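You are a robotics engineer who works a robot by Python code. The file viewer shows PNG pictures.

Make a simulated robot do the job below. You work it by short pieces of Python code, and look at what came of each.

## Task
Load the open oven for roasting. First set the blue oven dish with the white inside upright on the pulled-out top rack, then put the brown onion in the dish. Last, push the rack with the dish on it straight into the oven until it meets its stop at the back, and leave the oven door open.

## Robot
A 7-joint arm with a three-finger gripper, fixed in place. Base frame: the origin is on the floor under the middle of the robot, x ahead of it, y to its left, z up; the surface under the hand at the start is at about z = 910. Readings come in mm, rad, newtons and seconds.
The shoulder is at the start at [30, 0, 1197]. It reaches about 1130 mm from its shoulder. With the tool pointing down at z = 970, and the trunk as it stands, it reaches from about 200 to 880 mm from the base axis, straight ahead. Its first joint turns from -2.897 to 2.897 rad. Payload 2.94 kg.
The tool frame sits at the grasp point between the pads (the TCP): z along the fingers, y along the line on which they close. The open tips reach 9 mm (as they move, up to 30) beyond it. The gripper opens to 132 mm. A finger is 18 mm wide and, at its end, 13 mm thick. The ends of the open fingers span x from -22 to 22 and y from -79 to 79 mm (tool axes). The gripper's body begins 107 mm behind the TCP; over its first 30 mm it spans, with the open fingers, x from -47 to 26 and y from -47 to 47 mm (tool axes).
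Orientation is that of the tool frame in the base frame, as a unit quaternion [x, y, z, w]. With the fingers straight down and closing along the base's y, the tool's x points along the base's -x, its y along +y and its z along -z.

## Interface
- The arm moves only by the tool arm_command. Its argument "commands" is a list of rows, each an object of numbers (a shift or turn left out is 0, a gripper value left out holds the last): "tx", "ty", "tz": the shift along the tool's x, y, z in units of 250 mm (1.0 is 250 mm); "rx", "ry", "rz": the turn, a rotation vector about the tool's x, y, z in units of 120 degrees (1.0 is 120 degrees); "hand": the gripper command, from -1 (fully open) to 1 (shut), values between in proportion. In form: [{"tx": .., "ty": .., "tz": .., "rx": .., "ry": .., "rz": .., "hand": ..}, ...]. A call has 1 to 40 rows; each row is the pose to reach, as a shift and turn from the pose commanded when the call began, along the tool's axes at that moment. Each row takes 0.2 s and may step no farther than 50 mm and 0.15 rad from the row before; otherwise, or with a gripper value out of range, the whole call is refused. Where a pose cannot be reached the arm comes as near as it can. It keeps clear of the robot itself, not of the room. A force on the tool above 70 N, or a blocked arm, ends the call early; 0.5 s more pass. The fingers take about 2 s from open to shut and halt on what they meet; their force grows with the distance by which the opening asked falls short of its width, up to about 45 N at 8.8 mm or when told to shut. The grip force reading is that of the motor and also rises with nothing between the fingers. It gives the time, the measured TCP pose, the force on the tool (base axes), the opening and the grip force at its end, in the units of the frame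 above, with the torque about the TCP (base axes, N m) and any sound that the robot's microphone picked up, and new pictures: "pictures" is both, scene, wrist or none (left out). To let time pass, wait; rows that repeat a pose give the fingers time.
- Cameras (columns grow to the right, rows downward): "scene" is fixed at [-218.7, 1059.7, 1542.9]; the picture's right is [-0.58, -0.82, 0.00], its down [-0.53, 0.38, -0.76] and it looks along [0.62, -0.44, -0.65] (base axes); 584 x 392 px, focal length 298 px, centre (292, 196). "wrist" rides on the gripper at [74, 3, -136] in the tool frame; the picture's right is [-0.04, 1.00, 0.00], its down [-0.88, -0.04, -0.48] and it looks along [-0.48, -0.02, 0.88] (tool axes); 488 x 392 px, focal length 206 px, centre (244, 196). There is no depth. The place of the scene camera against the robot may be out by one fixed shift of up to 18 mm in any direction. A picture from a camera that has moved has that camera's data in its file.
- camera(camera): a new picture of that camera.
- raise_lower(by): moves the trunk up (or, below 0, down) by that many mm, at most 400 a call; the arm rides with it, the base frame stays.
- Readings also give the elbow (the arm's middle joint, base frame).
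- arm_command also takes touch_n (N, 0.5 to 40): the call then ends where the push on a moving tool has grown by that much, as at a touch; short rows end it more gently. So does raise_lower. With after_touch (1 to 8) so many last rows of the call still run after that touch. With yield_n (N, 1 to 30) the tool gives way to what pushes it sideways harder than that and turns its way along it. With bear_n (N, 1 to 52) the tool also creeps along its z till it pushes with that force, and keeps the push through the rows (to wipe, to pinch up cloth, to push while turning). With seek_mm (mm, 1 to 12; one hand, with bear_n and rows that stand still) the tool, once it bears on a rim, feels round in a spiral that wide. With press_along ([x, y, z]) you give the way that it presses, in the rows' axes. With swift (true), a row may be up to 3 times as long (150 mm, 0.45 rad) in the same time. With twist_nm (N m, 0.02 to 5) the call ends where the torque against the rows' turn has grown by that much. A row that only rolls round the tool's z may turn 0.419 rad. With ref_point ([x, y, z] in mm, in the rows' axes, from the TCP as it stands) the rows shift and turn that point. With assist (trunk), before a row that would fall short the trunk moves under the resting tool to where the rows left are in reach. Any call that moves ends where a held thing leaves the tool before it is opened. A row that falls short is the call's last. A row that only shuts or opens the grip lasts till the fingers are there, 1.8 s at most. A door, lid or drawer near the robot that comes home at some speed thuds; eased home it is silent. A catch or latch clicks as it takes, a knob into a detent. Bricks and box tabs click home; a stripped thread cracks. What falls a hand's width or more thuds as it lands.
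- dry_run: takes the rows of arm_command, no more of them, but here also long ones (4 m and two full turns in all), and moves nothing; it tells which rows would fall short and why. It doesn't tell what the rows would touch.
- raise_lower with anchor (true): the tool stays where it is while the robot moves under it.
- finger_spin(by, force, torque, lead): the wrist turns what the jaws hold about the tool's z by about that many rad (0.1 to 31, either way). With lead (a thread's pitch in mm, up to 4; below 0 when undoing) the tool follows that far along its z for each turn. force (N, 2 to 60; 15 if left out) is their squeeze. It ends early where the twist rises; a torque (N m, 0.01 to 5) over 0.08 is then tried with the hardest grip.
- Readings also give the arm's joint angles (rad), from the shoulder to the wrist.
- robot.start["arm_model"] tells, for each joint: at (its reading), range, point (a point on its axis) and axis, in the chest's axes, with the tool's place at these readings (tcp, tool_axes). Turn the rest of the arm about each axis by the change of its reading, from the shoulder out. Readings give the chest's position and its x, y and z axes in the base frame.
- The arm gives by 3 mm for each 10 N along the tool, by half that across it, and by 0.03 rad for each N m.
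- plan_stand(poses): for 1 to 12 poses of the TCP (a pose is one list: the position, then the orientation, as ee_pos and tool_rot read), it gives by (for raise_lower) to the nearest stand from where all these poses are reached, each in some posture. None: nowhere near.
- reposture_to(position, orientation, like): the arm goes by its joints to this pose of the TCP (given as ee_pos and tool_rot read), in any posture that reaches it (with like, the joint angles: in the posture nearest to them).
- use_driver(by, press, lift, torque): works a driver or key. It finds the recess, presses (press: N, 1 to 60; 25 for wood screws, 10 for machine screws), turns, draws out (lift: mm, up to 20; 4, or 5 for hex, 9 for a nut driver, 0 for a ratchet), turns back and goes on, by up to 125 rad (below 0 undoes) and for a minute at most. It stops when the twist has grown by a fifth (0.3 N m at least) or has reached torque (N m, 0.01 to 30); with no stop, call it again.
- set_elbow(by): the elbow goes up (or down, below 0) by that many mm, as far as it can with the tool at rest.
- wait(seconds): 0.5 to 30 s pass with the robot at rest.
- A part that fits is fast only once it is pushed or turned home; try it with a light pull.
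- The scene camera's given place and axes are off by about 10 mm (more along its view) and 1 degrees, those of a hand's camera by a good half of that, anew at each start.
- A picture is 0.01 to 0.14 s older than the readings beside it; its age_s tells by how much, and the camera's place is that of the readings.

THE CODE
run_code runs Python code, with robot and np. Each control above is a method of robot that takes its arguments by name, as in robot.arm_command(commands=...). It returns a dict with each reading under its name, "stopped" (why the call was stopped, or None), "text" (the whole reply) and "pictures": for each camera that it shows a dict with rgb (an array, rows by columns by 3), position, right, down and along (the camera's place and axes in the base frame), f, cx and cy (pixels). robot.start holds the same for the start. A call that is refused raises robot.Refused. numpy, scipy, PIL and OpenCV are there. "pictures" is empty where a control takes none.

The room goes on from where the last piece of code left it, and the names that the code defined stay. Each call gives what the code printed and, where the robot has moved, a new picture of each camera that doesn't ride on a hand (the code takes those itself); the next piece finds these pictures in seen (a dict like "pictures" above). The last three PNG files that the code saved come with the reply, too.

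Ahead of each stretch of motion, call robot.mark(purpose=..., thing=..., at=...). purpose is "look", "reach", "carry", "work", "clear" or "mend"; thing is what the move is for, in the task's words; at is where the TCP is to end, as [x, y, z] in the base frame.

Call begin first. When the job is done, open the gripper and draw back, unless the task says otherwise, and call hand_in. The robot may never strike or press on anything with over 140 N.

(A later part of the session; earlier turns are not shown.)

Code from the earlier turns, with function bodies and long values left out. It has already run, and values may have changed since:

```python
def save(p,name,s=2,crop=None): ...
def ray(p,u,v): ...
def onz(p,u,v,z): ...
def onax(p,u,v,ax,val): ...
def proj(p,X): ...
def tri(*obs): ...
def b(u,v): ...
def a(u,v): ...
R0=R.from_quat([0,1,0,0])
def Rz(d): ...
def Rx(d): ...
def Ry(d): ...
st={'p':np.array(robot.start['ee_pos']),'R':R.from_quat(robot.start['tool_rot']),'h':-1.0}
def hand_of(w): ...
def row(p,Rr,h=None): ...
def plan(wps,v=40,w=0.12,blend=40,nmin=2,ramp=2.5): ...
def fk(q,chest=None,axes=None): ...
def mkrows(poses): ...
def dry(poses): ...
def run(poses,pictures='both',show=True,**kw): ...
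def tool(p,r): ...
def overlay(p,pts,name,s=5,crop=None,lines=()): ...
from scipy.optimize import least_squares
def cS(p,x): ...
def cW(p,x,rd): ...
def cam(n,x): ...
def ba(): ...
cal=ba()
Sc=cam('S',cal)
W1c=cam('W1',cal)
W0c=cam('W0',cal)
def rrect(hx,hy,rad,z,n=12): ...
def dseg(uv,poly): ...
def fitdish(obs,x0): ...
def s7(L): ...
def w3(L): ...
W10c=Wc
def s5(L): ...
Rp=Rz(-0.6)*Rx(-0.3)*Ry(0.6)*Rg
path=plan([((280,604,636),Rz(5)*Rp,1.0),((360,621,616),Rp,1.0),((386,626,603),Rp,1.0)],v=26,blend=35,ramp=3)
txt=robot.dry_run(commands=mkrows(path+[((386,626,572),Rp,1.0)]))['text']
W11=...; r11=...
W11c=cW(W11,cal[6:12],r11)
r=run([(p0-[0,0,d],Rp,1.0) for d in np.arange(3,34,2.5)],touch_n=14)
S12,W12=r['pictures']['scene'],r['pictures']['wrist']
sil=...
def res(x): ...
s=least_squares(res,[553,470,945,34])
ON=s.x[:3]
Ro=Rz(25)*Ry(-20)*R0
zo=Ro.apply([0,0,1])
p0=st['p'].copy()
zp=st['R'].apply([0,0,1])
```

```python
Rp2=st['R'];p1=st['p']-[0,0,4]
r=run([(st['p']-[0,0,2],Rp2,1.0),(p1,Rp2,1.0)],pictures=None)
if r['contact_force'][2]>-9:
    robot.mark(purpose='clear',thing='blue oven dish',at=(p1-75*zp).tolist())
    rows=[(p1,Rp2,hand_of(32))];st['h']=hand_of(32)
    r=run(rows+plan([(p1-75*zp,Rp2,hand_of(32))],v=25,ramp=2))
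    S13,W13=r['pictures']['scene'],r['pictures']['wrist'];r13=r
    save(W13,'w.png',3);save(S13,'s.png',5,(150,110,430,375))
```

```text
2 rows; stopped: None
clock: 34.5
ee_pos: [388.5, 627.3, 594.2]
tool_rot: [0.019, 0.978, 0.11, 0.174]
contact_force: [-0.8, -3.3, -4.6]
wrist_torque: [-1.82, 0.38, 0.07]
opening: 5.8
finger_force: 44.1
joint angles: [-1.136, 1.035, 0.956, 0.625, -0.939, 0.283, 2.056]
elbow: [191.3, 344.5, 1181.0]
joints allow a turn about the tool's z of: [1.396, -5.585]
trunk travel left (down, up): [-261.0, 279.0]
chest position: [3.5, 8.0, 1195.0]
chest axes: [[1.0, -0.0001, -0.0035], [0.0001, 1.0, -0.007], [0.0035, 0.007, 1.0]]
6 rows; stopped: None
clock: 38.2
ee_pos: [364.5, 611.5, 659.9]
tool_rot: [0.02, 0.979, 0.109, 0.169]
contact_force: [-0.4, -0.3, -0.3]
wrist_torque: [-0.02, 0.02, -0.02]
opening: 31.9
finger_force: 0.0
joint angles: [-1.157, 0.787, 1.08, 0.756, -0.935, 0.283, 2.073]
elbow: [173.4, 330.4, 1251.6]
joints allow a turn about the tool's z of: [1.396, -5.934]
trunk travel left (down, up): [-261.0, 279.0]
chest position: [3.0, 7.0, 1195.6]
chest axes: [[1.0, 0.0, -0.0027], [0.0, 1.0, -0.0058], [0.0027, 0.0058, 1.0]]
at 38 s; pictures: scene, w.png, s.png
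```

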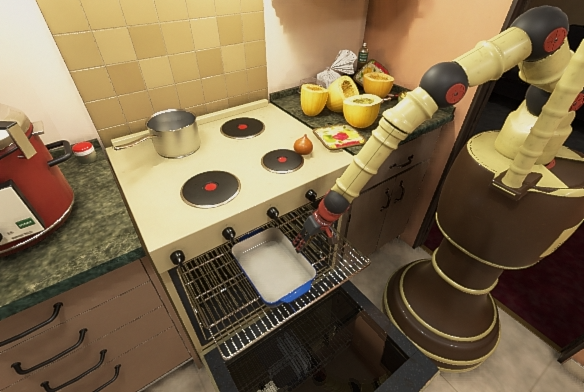

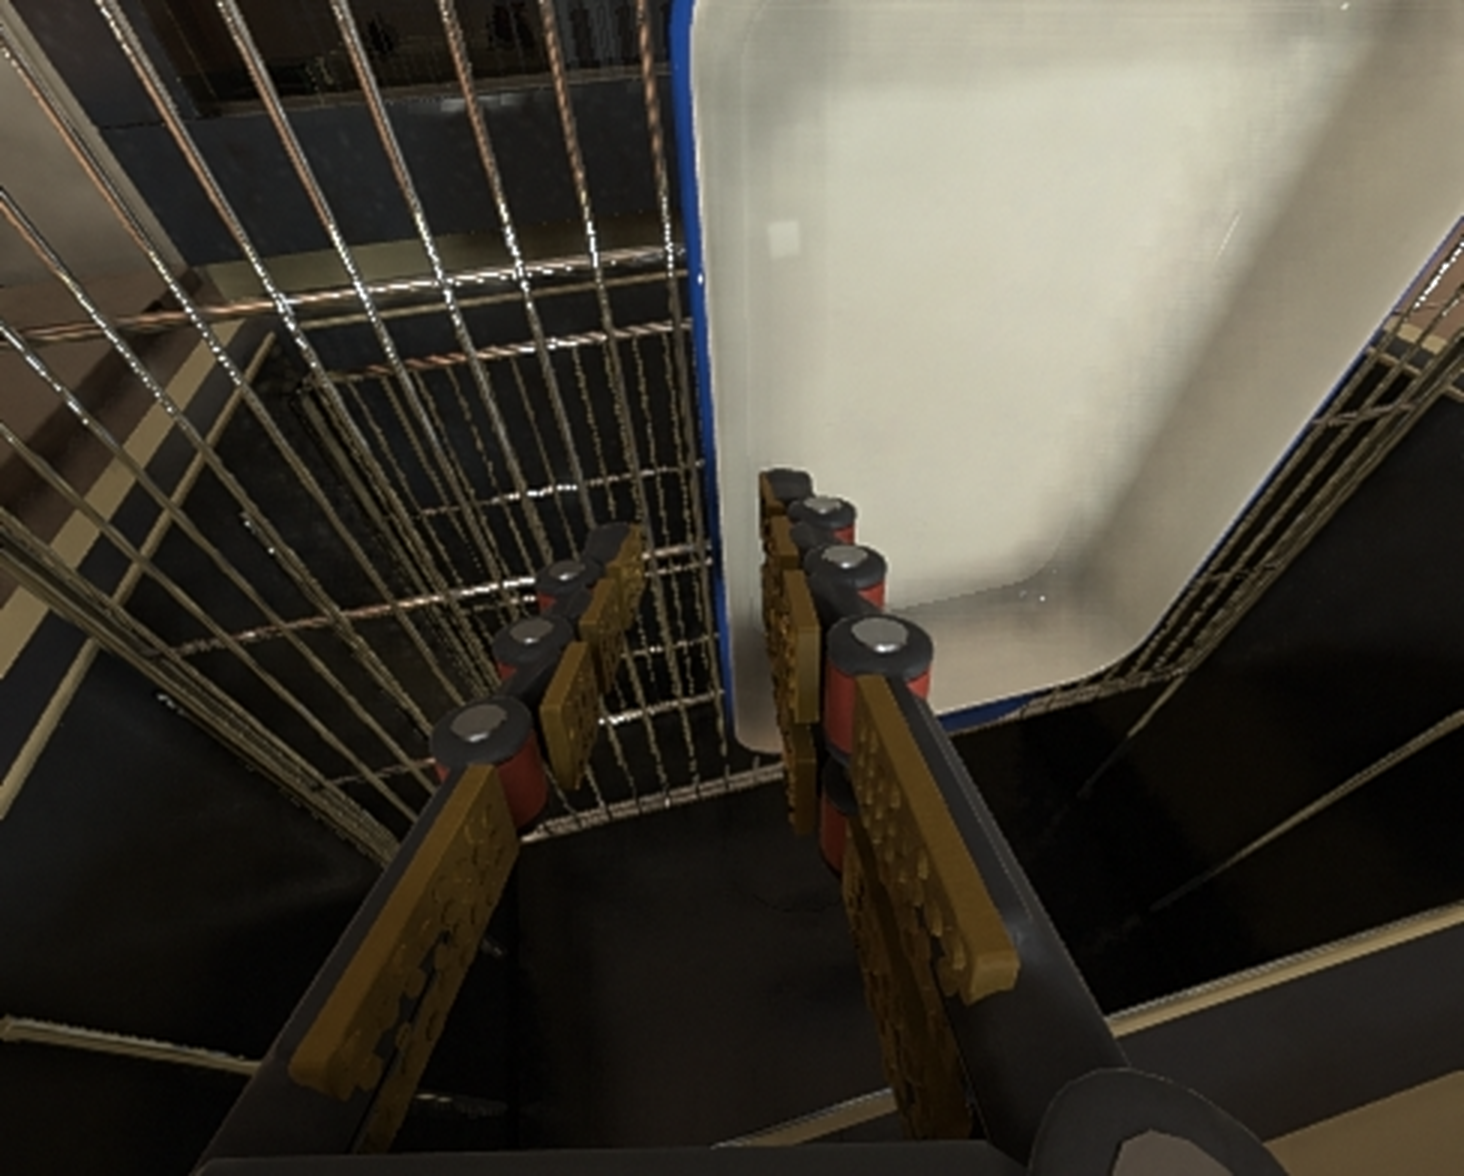

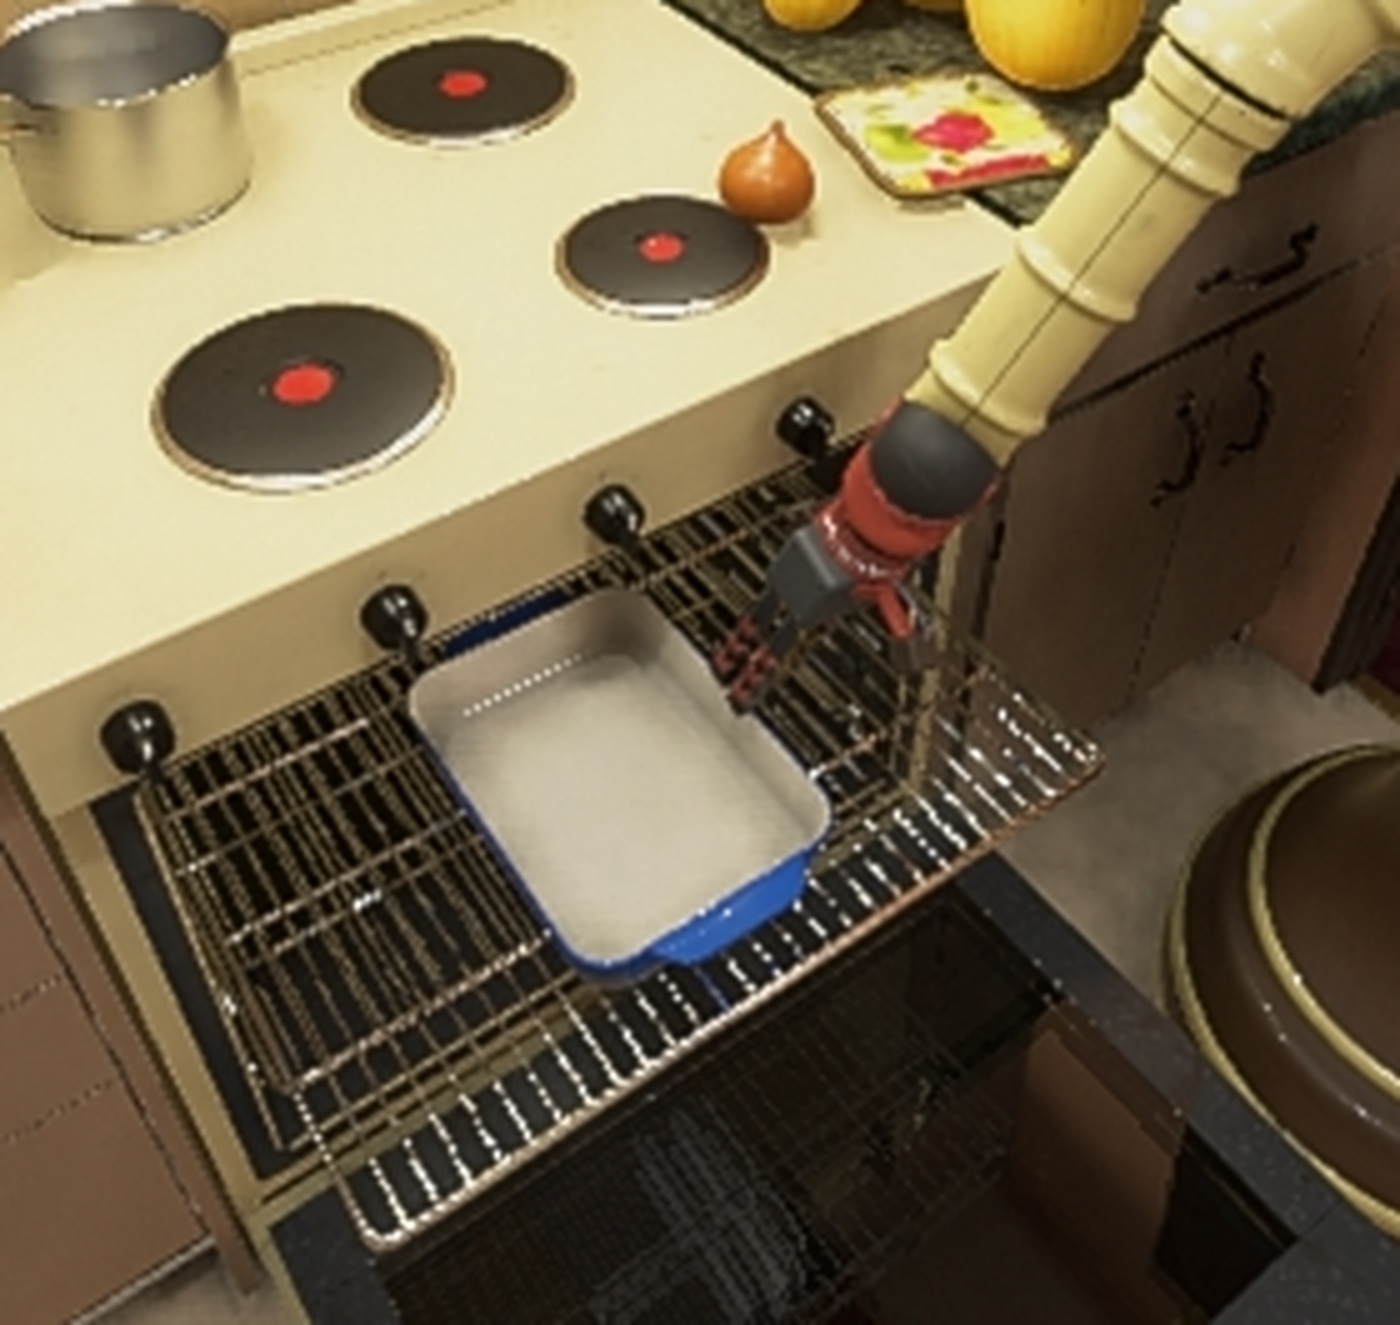

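```python
W13c=cW(W13,cal[6:12],r13)
f13=fitdish([(Sc,s5([(411,705),(490,835),(570,950),(620,960),(720,905),(820,838),(828,810),(770,738),(650,605),(600,592),(500,640)])),(W13c,w3([(691,50),(703,280),(720,500),(738,740),(1464,215),(1300,432),(1140,645),(1030,695),(945,717)]))],[385,728,622,0,0,0])
def boxd(P,lo,hi): return np.linalg.norm(np.maximum(0,np.maximum(np.array(lo)-P,P-np.array(hi))),axis=-1)
OBS={'panel':((403,326,810),(1040,1090,912)),'lintel':((430,326,757),(1040,1090,815)),'jambR':((430,326,260),(1040,378,815)),'jambL':((430,1036,260),(1040,1090,815)),'counterR':((405,-400,0),(1040,326,912))}
for i,y in enumerate((390,549,708,869,1029)): OBS['knob%d'%i]=((365,y-22,832),(405,y+22,876))
def handpts(p,Rr,h):
    w=(1-h)*66/2+16
    L=[(x,y,z) for x in(-22,22) for y in(-w,0,w) for z in(20,-20,-60)]+[(x,y,z) for x in(-47,0,30) for y in(-58,0,58) for z in(-107,-140,-170)]+[(95,0,-140),(80,20,-130),(80,-20,-130)]
    return p+Rr.apply(L)
def clear(path):
    best=(1e9,)
    for i,(p,Rr,h) in enumerate(path):
        P=handpts(p,Rr,h);S=p+Rr.apply([(0,0,-268),(0,0,-220),(0,0,-190)])
        for k,(lo,hi) in OBS.items():
            d=min(boxd(P,lo,hi).min(),(boxd(S,lo,hi)-[52,42,40]).min())
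            if d<best[0]: best=(round(d,1),k,i,p)
    return best
GO=ON+[0,0,-1]-8*zo
path=plan([((300,565,770),Rp2,hand_of(40)),((300,495,1000),Ro,hand_of(85)),(GO-105*zo,Ro,hand_of(104)),(GO,Ro,hand_of(104))],v=44,blend=60,ramp=3)
print(len(path),clear(path[:-3]));
for q in path[-9:]: print(Ro.inv().apply(ON-q[0]),q[2])
txt=robot.dry_run(commands=mkrows(path))['text'];print(txt)
if 'every row' in txt and clear(path[:-3])[0]>12:
    robot.mark(purpose='reach',thing='brown onion',at=GO.tolist())
    r=run(path)
    S14,W14=r['pictures']['scene'],r['pictures']['wrist'];r14=r
    save(W14,'w.png',3);save(S14,'s.png',7,(220,50,400,220))
```

```text
fit [382.3 728.5 624.6   1.1  -1.   -0.3] rms 0.8360037240696305
20 (np.float64(19.4), 'knob1', 0, array([359.6, 608.9, 664.7]))
[-137.4  -92.   122.8] -0.36524439336208
[-102.9  -68.9  120.1] -0.4181845870569232
[-68.5 -45.7 117.4] -0.47112478075176634
[-35.8 -23.8 112.7] -0.5240649744466094
[-13.2  -8.6  96.5] -0.5757575757575757
[-1.8 -1.  67.8] -0.5757575757575757
[-0.3  0.  34.8] -0.5757575757575757
[-0.3 -0.  14. ] -0.5757575757575757
[-0.3 -0.   7.1] -0.5757575757575757
every row is in reach
20 rows; stopped: None
clock: 42.8
ee_pos: [552.9, 473.0, 951.6]
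tool_rot: [-0.212, 0.963, 0.037, 0.164]
contact_force: [0.4, 0.3, -0.5]
wrist_torque: [-0.01, 0.02, 0.04]
opening: 104.1
finger_force: 0.0
joint angles: [-0.778, 0.398, 0.635, 1.356, -0.264, 0.44, 0.564]
elbow: [246.6, 211.1, 1480.4]
joints allow a turn about the tool's z of: [2.443, -3.491]
trunk travel left (down, up): [-261.0, 279.0]
chest position: [5.1, 5.4, 1196.4]
chest axes: [[1.0, 0.0, -0.0041], [0.0, 1.0, -0.0044], [0.0041, 0.0044, 1.0]]
at 43 s; pictures: scene, w.png, s.png
```

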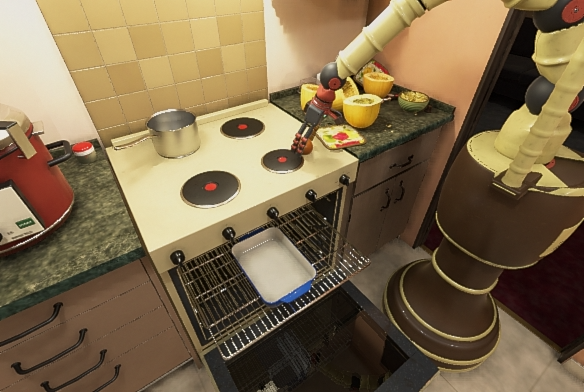

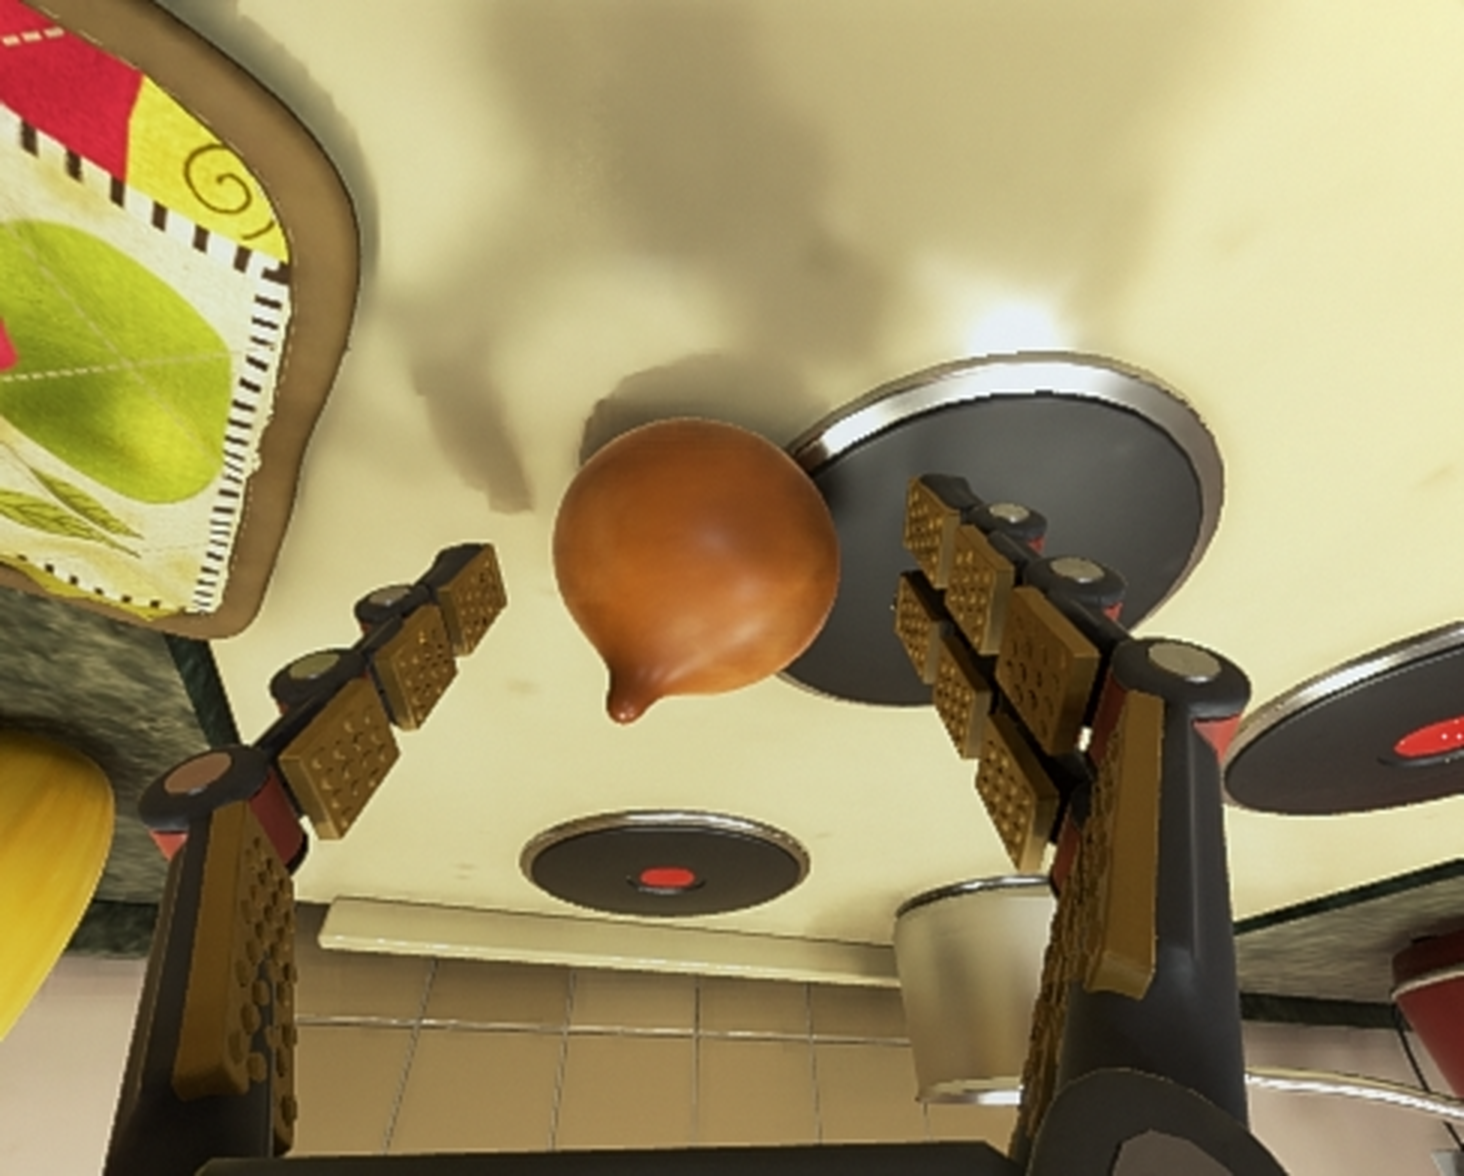

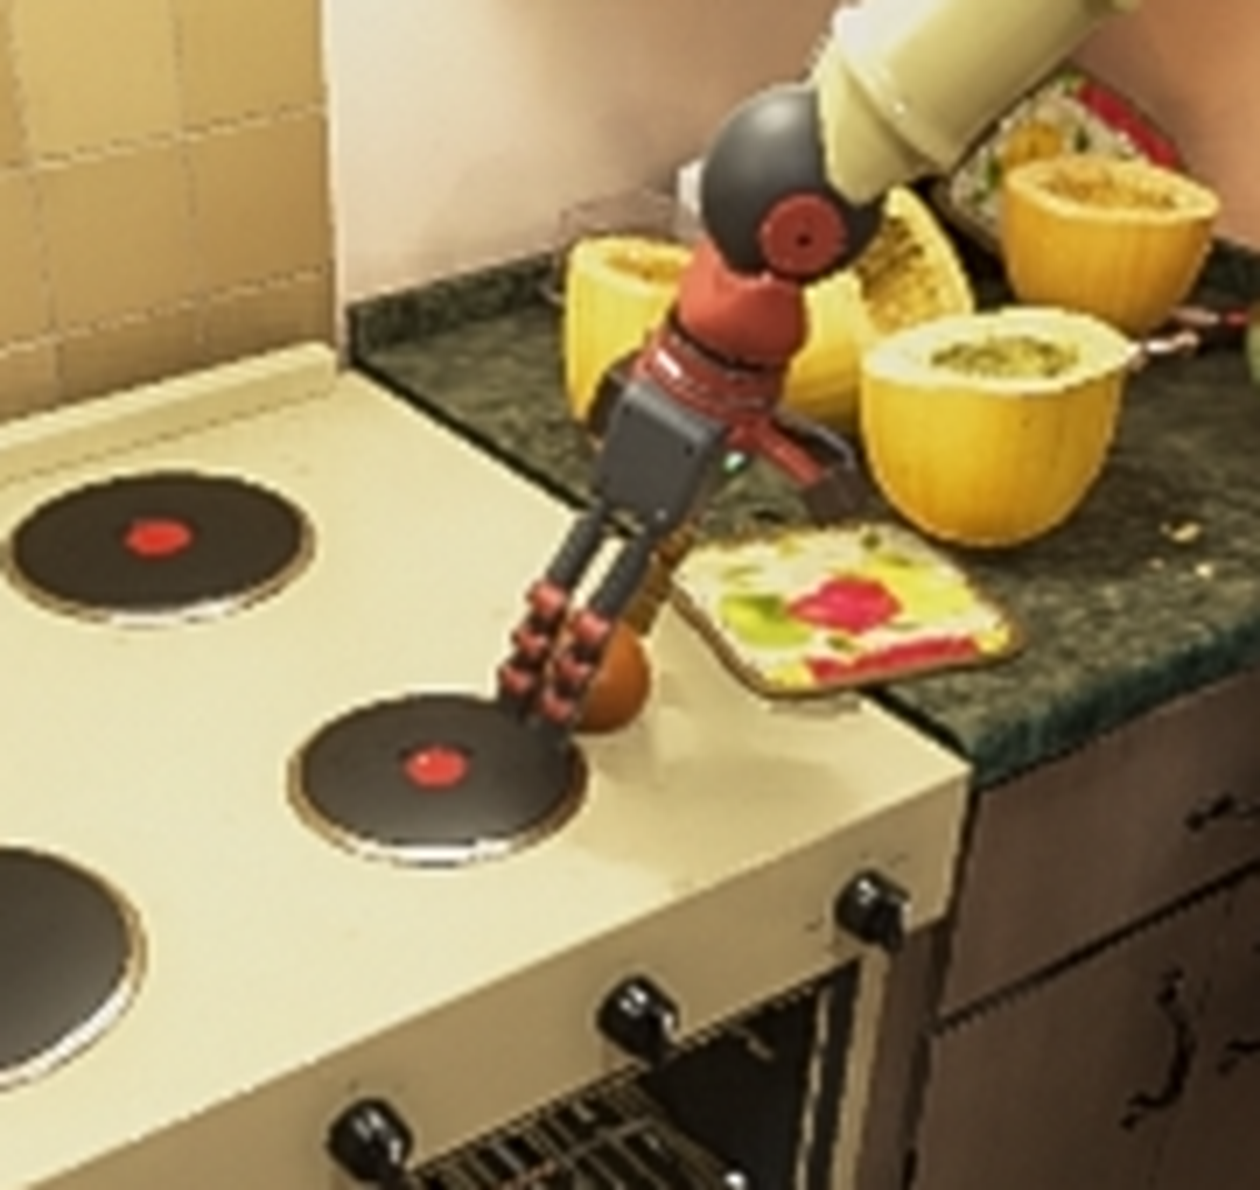

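```python
GO2=GO+4*zo
r=run([(GO2,Ro,hand_of(92)),(GO2,Ro,hand_of(64)),(GO2,Ro,hand_of(64))],pictures=None)
if r['finger_force']>10:
    robot.mark(purpose='carry',thing='brown onion',at=[335,728,612])
    r=run(plan([(GO2+[0,0,25],Ro,None),(GO2+[-20,5,55],Ro,None)],v=25,blend=15,ramp=2))
    S15,W15=r['pictures']['scene'],r['pictures']['wrist'];r15=r
    save(W15,'w.png',3)
```

```text
3 rows; stopped: None
clock: 44.4
ee_pos: [552.8, 473.1, 948.0]
tool_rot: [-0.213, 0.962, 0.039, 0.166]
contact_force: [-0.5, -0.8, 1.2]
mean force: [-0.77, -1.0, 0.36]
wrist_torque: [-0.05, 0.03, 0.03]
opening: 72.5
finger_force: 34.4
joint angles: [-0.777, 0.403, 0.639, 1.353, -0.265, 0.429, 0.565]
elbow: [245.3, 210.5, 1476.7]
joints allow a turn about the tool's z of: [2.443, -3.491]
trunk travel left (down, up): [-261.0, 279.0]
chest position: [5.0, 5.4, 1196.4]
chest axes: [[1.0, 0.0, -0.004], [0.0, 1.0, -0.0043], [0.004, 0.0043, 1.0]]
5 rows; stopped: None
clock: 45.7
ee_pos: [534.9, 477.6, 1002.2]
tool_rot: [-0.213, 0.962, 0.039, 0.167]
contact_force: [0.0, 1.1, -2.6]
wrist_torque: [-0.03, 0.01, -0.01]
opening: 72.5
finger_force: 34.6
joint angles: [-0.803, 0.314, 0.611, 1.398, -0.246, 0.501, 0.565]
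elbow: [221.2, 197.1, 1510.3]
joints allow a turn about the tool's z of: [2.443, -3.491]
trunk travel left (down, up): [-261.0, 279.0]
chest position: [4.8, 5.5, 1196.4]
chest axes: [[1.0, -0.0001, -0.0039], [0.0, 1.0, -0.0044], [0.0039, 0.0044, 1.0]]
at 46 s; pictures: scene, w.png
```

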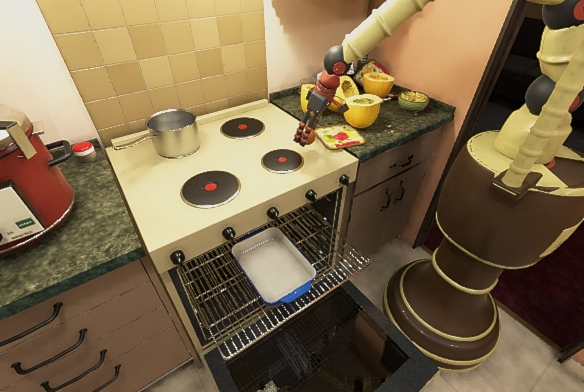

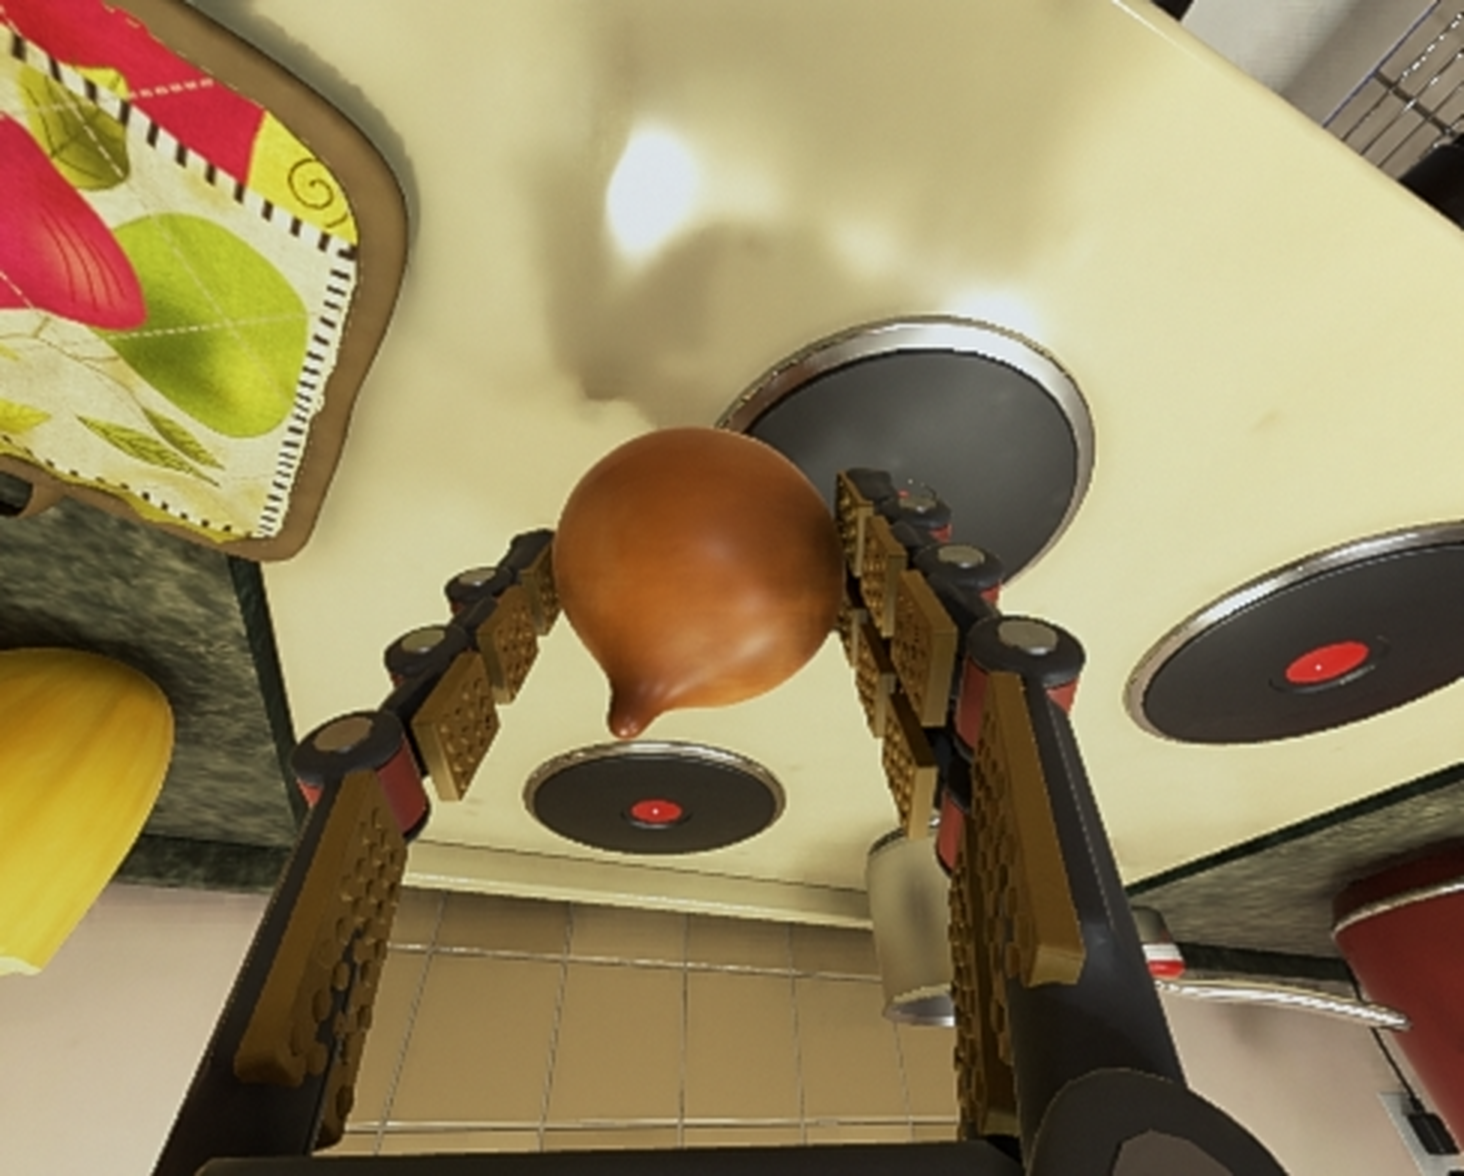

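```python
PO=np.array([348,726,622.])
path=plan([((285,570,1000),Ro,None),((292,695,760),Ro,None),(PO,Ro,None)],v=44,blend=65,ramp=3)
c=clear(path);print(len(path),c,min(boxd(q[0]+4*zo,*OBS[k]).min()-38 for q in path for k in OBS))
txt=robot.dry_run(commands=mkrows(path+[(PO-[0,0,24],Ro,st['h'])]))['text'];print(txt)
if 'every row' in txt and c[0]>12:
    robot.mark(purpose='carry',thing='brown onion',at=[348,726,608])
    r=run(path,pictures=None)
    if not r['stopped']:
        r=run([(PO-[0,0,d],Ro,st['h']) for d in (4,8,10,12,14,16,18,20,22)],touch_n=3)
    S16,W16=r['pictures']['scene'],r['pictures']['wrist'];r16=r
    save(W16,'w.png',3);save(S16,'s.png',5,(150,110,430,375))
```

```text
19 (np.float64(30.1), 'knob2', 16, array([337.5, 720.2, 647.9])) 41.42088112407944
every row is in reach
19 rows; stopped: None
clock: 50.0
ee_pos: [348.3, 727.8, 622.8]
tool_rot: [-0.213, 0.962, 0.039, 0.166]
contact_force: [0.1, -0.1, -1.4]
wrist_torque: [0.0, -0.02, 0.03]
opening: 72.5
finger_force: 34.2
joint angles: [-1.239, 1.293, 0.473, 0.686, -0.529, 0.494, 1.248]
elbow: [168.8, 404.0, 1174.1]
joints allow a turn about the tool's z of: [1.92, -4.189]
trunk travel left (down, up): [-261.0, 279.0]
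chest position: [4.1, 8.7, 1196.9]
chest axes: [[1.0, 0.0, -0.0028], [0.0, 1.0, -0.0073], [0.0028, 0.0073, 1.0]]
9 rows; stopped: stopped in row 8: the force on the tool changed by as much as was asked; the commanded pose now lies on the row's line, as far along as the tool got
clock: 52.0
ee_pos: [347.4, 727.2, 609.0]
tool_rot: [-0.213, 0.962, 0.039, 0.166]
contact_force: [-0.6, -0.3, -1.7]
wrist_torque: [0.0, -0.02, -0.02]
opening: 72.5
finger_force: 34.3
joint angles: [-1.239, 1.332, 0.463, 0.66, -0.531, 0.494, 1.251]
elbow: [168.9, 406.5, 1159.1]
joints allow a turn about the tool's z of: [1.92, -4.189]
trunk travel left (down, up): [-261.0, 279.0]
chest position: [4.1, 8.7, 1196.8]
chest axes: [[1.0, 0.0, -0.0028], [0.0, 1.0, -0.0072], [0.0028, 0.0072, 1.0]]
stopped in row 8: the force on the tool changed by as much as was asked; the commanded pose now lies on the row's line, as far along as the tool got
at 52 s; pictures: scene, w.png, s.png
```

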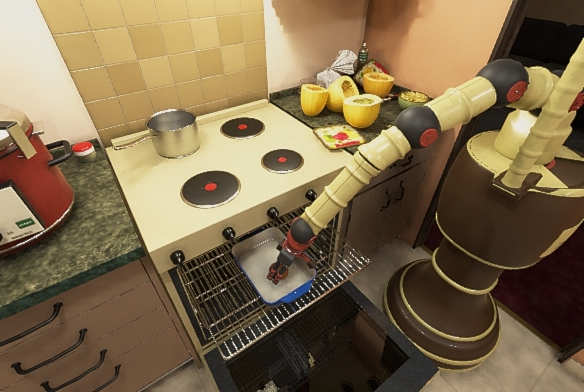

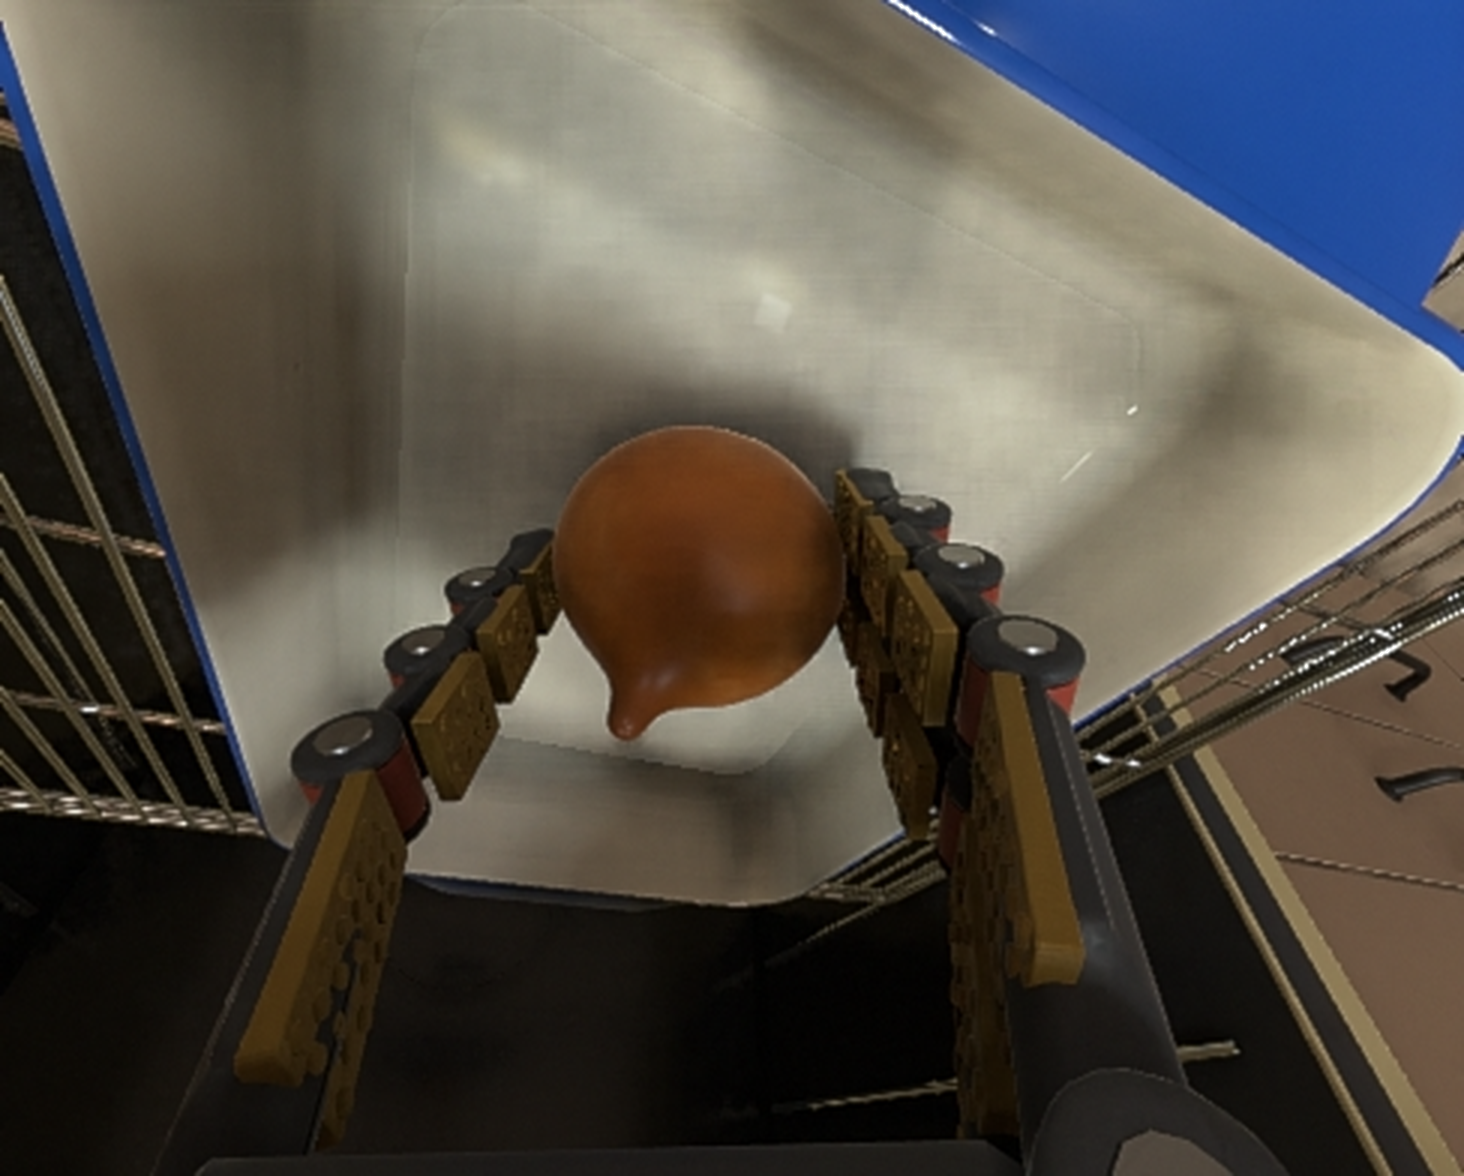

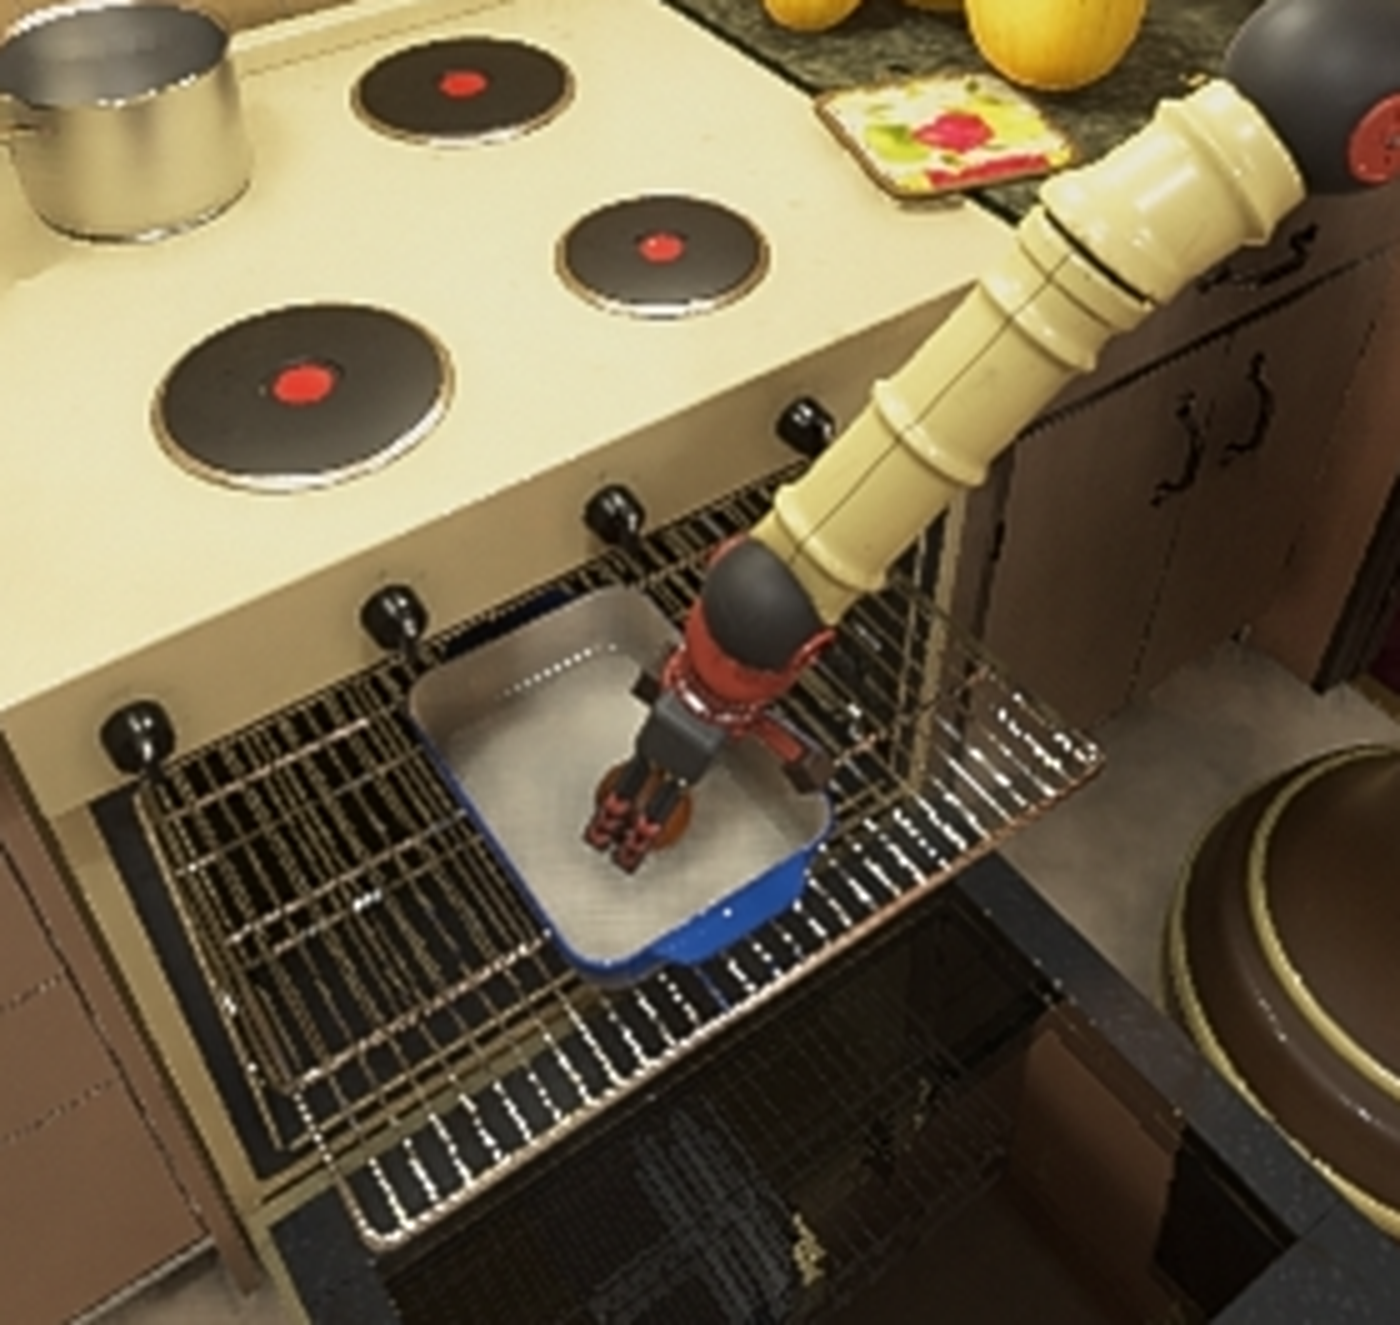

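```python
def Rpush(al,ph=28): return Rx(ph)*Ry(-al)*R0
CP=np.array([-22,6,-4.])   # where the bar bears on the finger's side (tool axes)
def pushpose(xb,z=561):
    al=np.interp(xb,[190,420],[7,29]);Rr=Rpush(al)
    return (np.array([xb,707,z])-Rr.apply(CP),Rr,hand_of(0.5))
pre=pushpose(176);print(pre[0],pre[0]+pre[1].apply([0,0,-268]))
p0=st['p'].copy();Ro2=st['R'];h0=st['h']
st['h']=hand_of(94)
path=plan([(p0-85*zo,Ro2,hand_of(94)),(pre[0]+[2,-25,122],pre[1],hand_of(30)),pre],v=36,blend=35,ramp=2.5)
st['h']=h0
for p,Rr,h in path:
    print(p,round(boxd(handpts(p,Rr,h),(208,620,560),(250,836,627)).min()),round(boxd(handpts(p,Rr,h),(188,380,552),(250,1030,572)).min()))
pp=[pushpose(x) for x in (200,260,320,380,440,470)]
print(clear(pp),clear(pp[:-1]))
print(robot.dry_run(commands=mkrows(path+pp))['text'])
```

```text
[154.7 704.8 552.3] [122.  579.9 787.2]
[345.2 726.2 615.5] 44 59
[338.8 723.2 635.2] 42 62
[327.1 718.1 666.4] 40 78
[308.2 712.5 683.7] 39 91
[281.  706.4 685.3] 36 88
[251.6 700.1 682.7] 20 75
[222.1 693.8 680.1] 16 71
[192.7 687.5 677.5] 22 70
[168.1 683.5 669.6] 20 68
[156.8 685.5 647.2] 27 48
[155.7 692.2 613.7] 28 17
[155.1 699.2 579.6] 29 9
[154.8 703.4 559.1] 29 9
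[154.7 704.8 552.3] 27 12
(np.float64(37.6), 'lintel', 5, array([452.7, 708.4, 545.7])) (np.float64(58.6), 'lintel', 4, array([422.7, 708.4, 545.7]))
every row is in reach
at 52 s; pictures: scene
```

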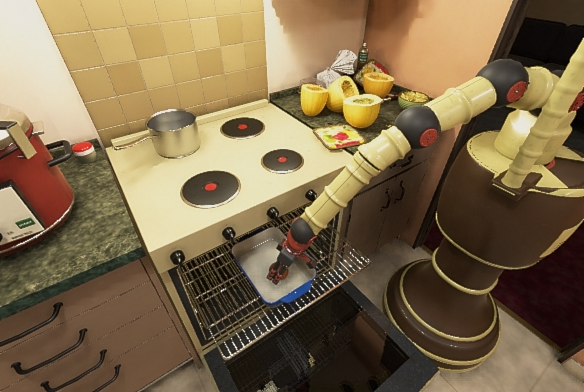

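```python
robot.mark(purpose='clear',thing='brown onion',at=(p0-85*zo).tolist())
r=run([(p0,Ro2,hand_of(94))],pictures=None)
robot.mark(purpose='reach',thing='top rack',at=pre[0].tolist())
r=run(path)
S17,W17=r['pictures']['scene'],r['pictures']['wrist'];r17=r
save(W17,'w.png',3);save(S17,'s.png',5,(150,110,430,375))
```

```text
1 rows; stopped: None
clock: 52.9
ee_pos: [347.7, 727.7, 608.7]
tool_rot: [-0.214, 0.962, 0.038, 0.165]
contact_force: [0.5, 0.3, -0.4]
mean force: [-0.15, -0.01, -0.06]
wrist_torque: [0.04, 0.0, -0.01]
opening: 94.0
finger_force: 0.0
joint angles: [-1.239, 1.337, 0.459, 0.658, -0.524, 0.496, 1.244]
elbow: [168.7, 401.2, 1156.8]
joints allow a turn about the tool's z of: [1.92, -4.189]
trunk travel left (down, up): [-261.0, 279.0]
chest position: [4.0, 8.4, 1196.8]
chest axes: [[1.0, 0.0, -0.0027], [0.0, 1.0, -0.0071], [0.0027, 0.0071, 1.0]]
14 rows; stopped: None
clock: 56.2
ee_pos: [156.0, 703.3, 553.4]
tool_rot: [0.019, 0.968, 0.243, 0.058]
contact_force: [-0.5, 0.4, 0.1]
wrist_torque: [-0.01, -0.01, -0.02]
opening: 0.3
finger_force: 33.0
joint angles: [-1.412, 1.061, 1.286, 0.23, -0.684, 0.073, 2.121]
elbow: [80.0, 322.1, 1121.3]
joints allow a turn about the tool's z of: [1.222, -6.283]
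trunk travel left (down, up): [-261.0, 279.0]
chest position: [1.6, 6.4, 1196.4]
chest axes: [[1.0, 0.0, -0.0015], [0.0, 1.0, -0.0062], [0.0014, 0.0062, 1.0]]
at 56 s; pictures: scene, w.png, s.png
```

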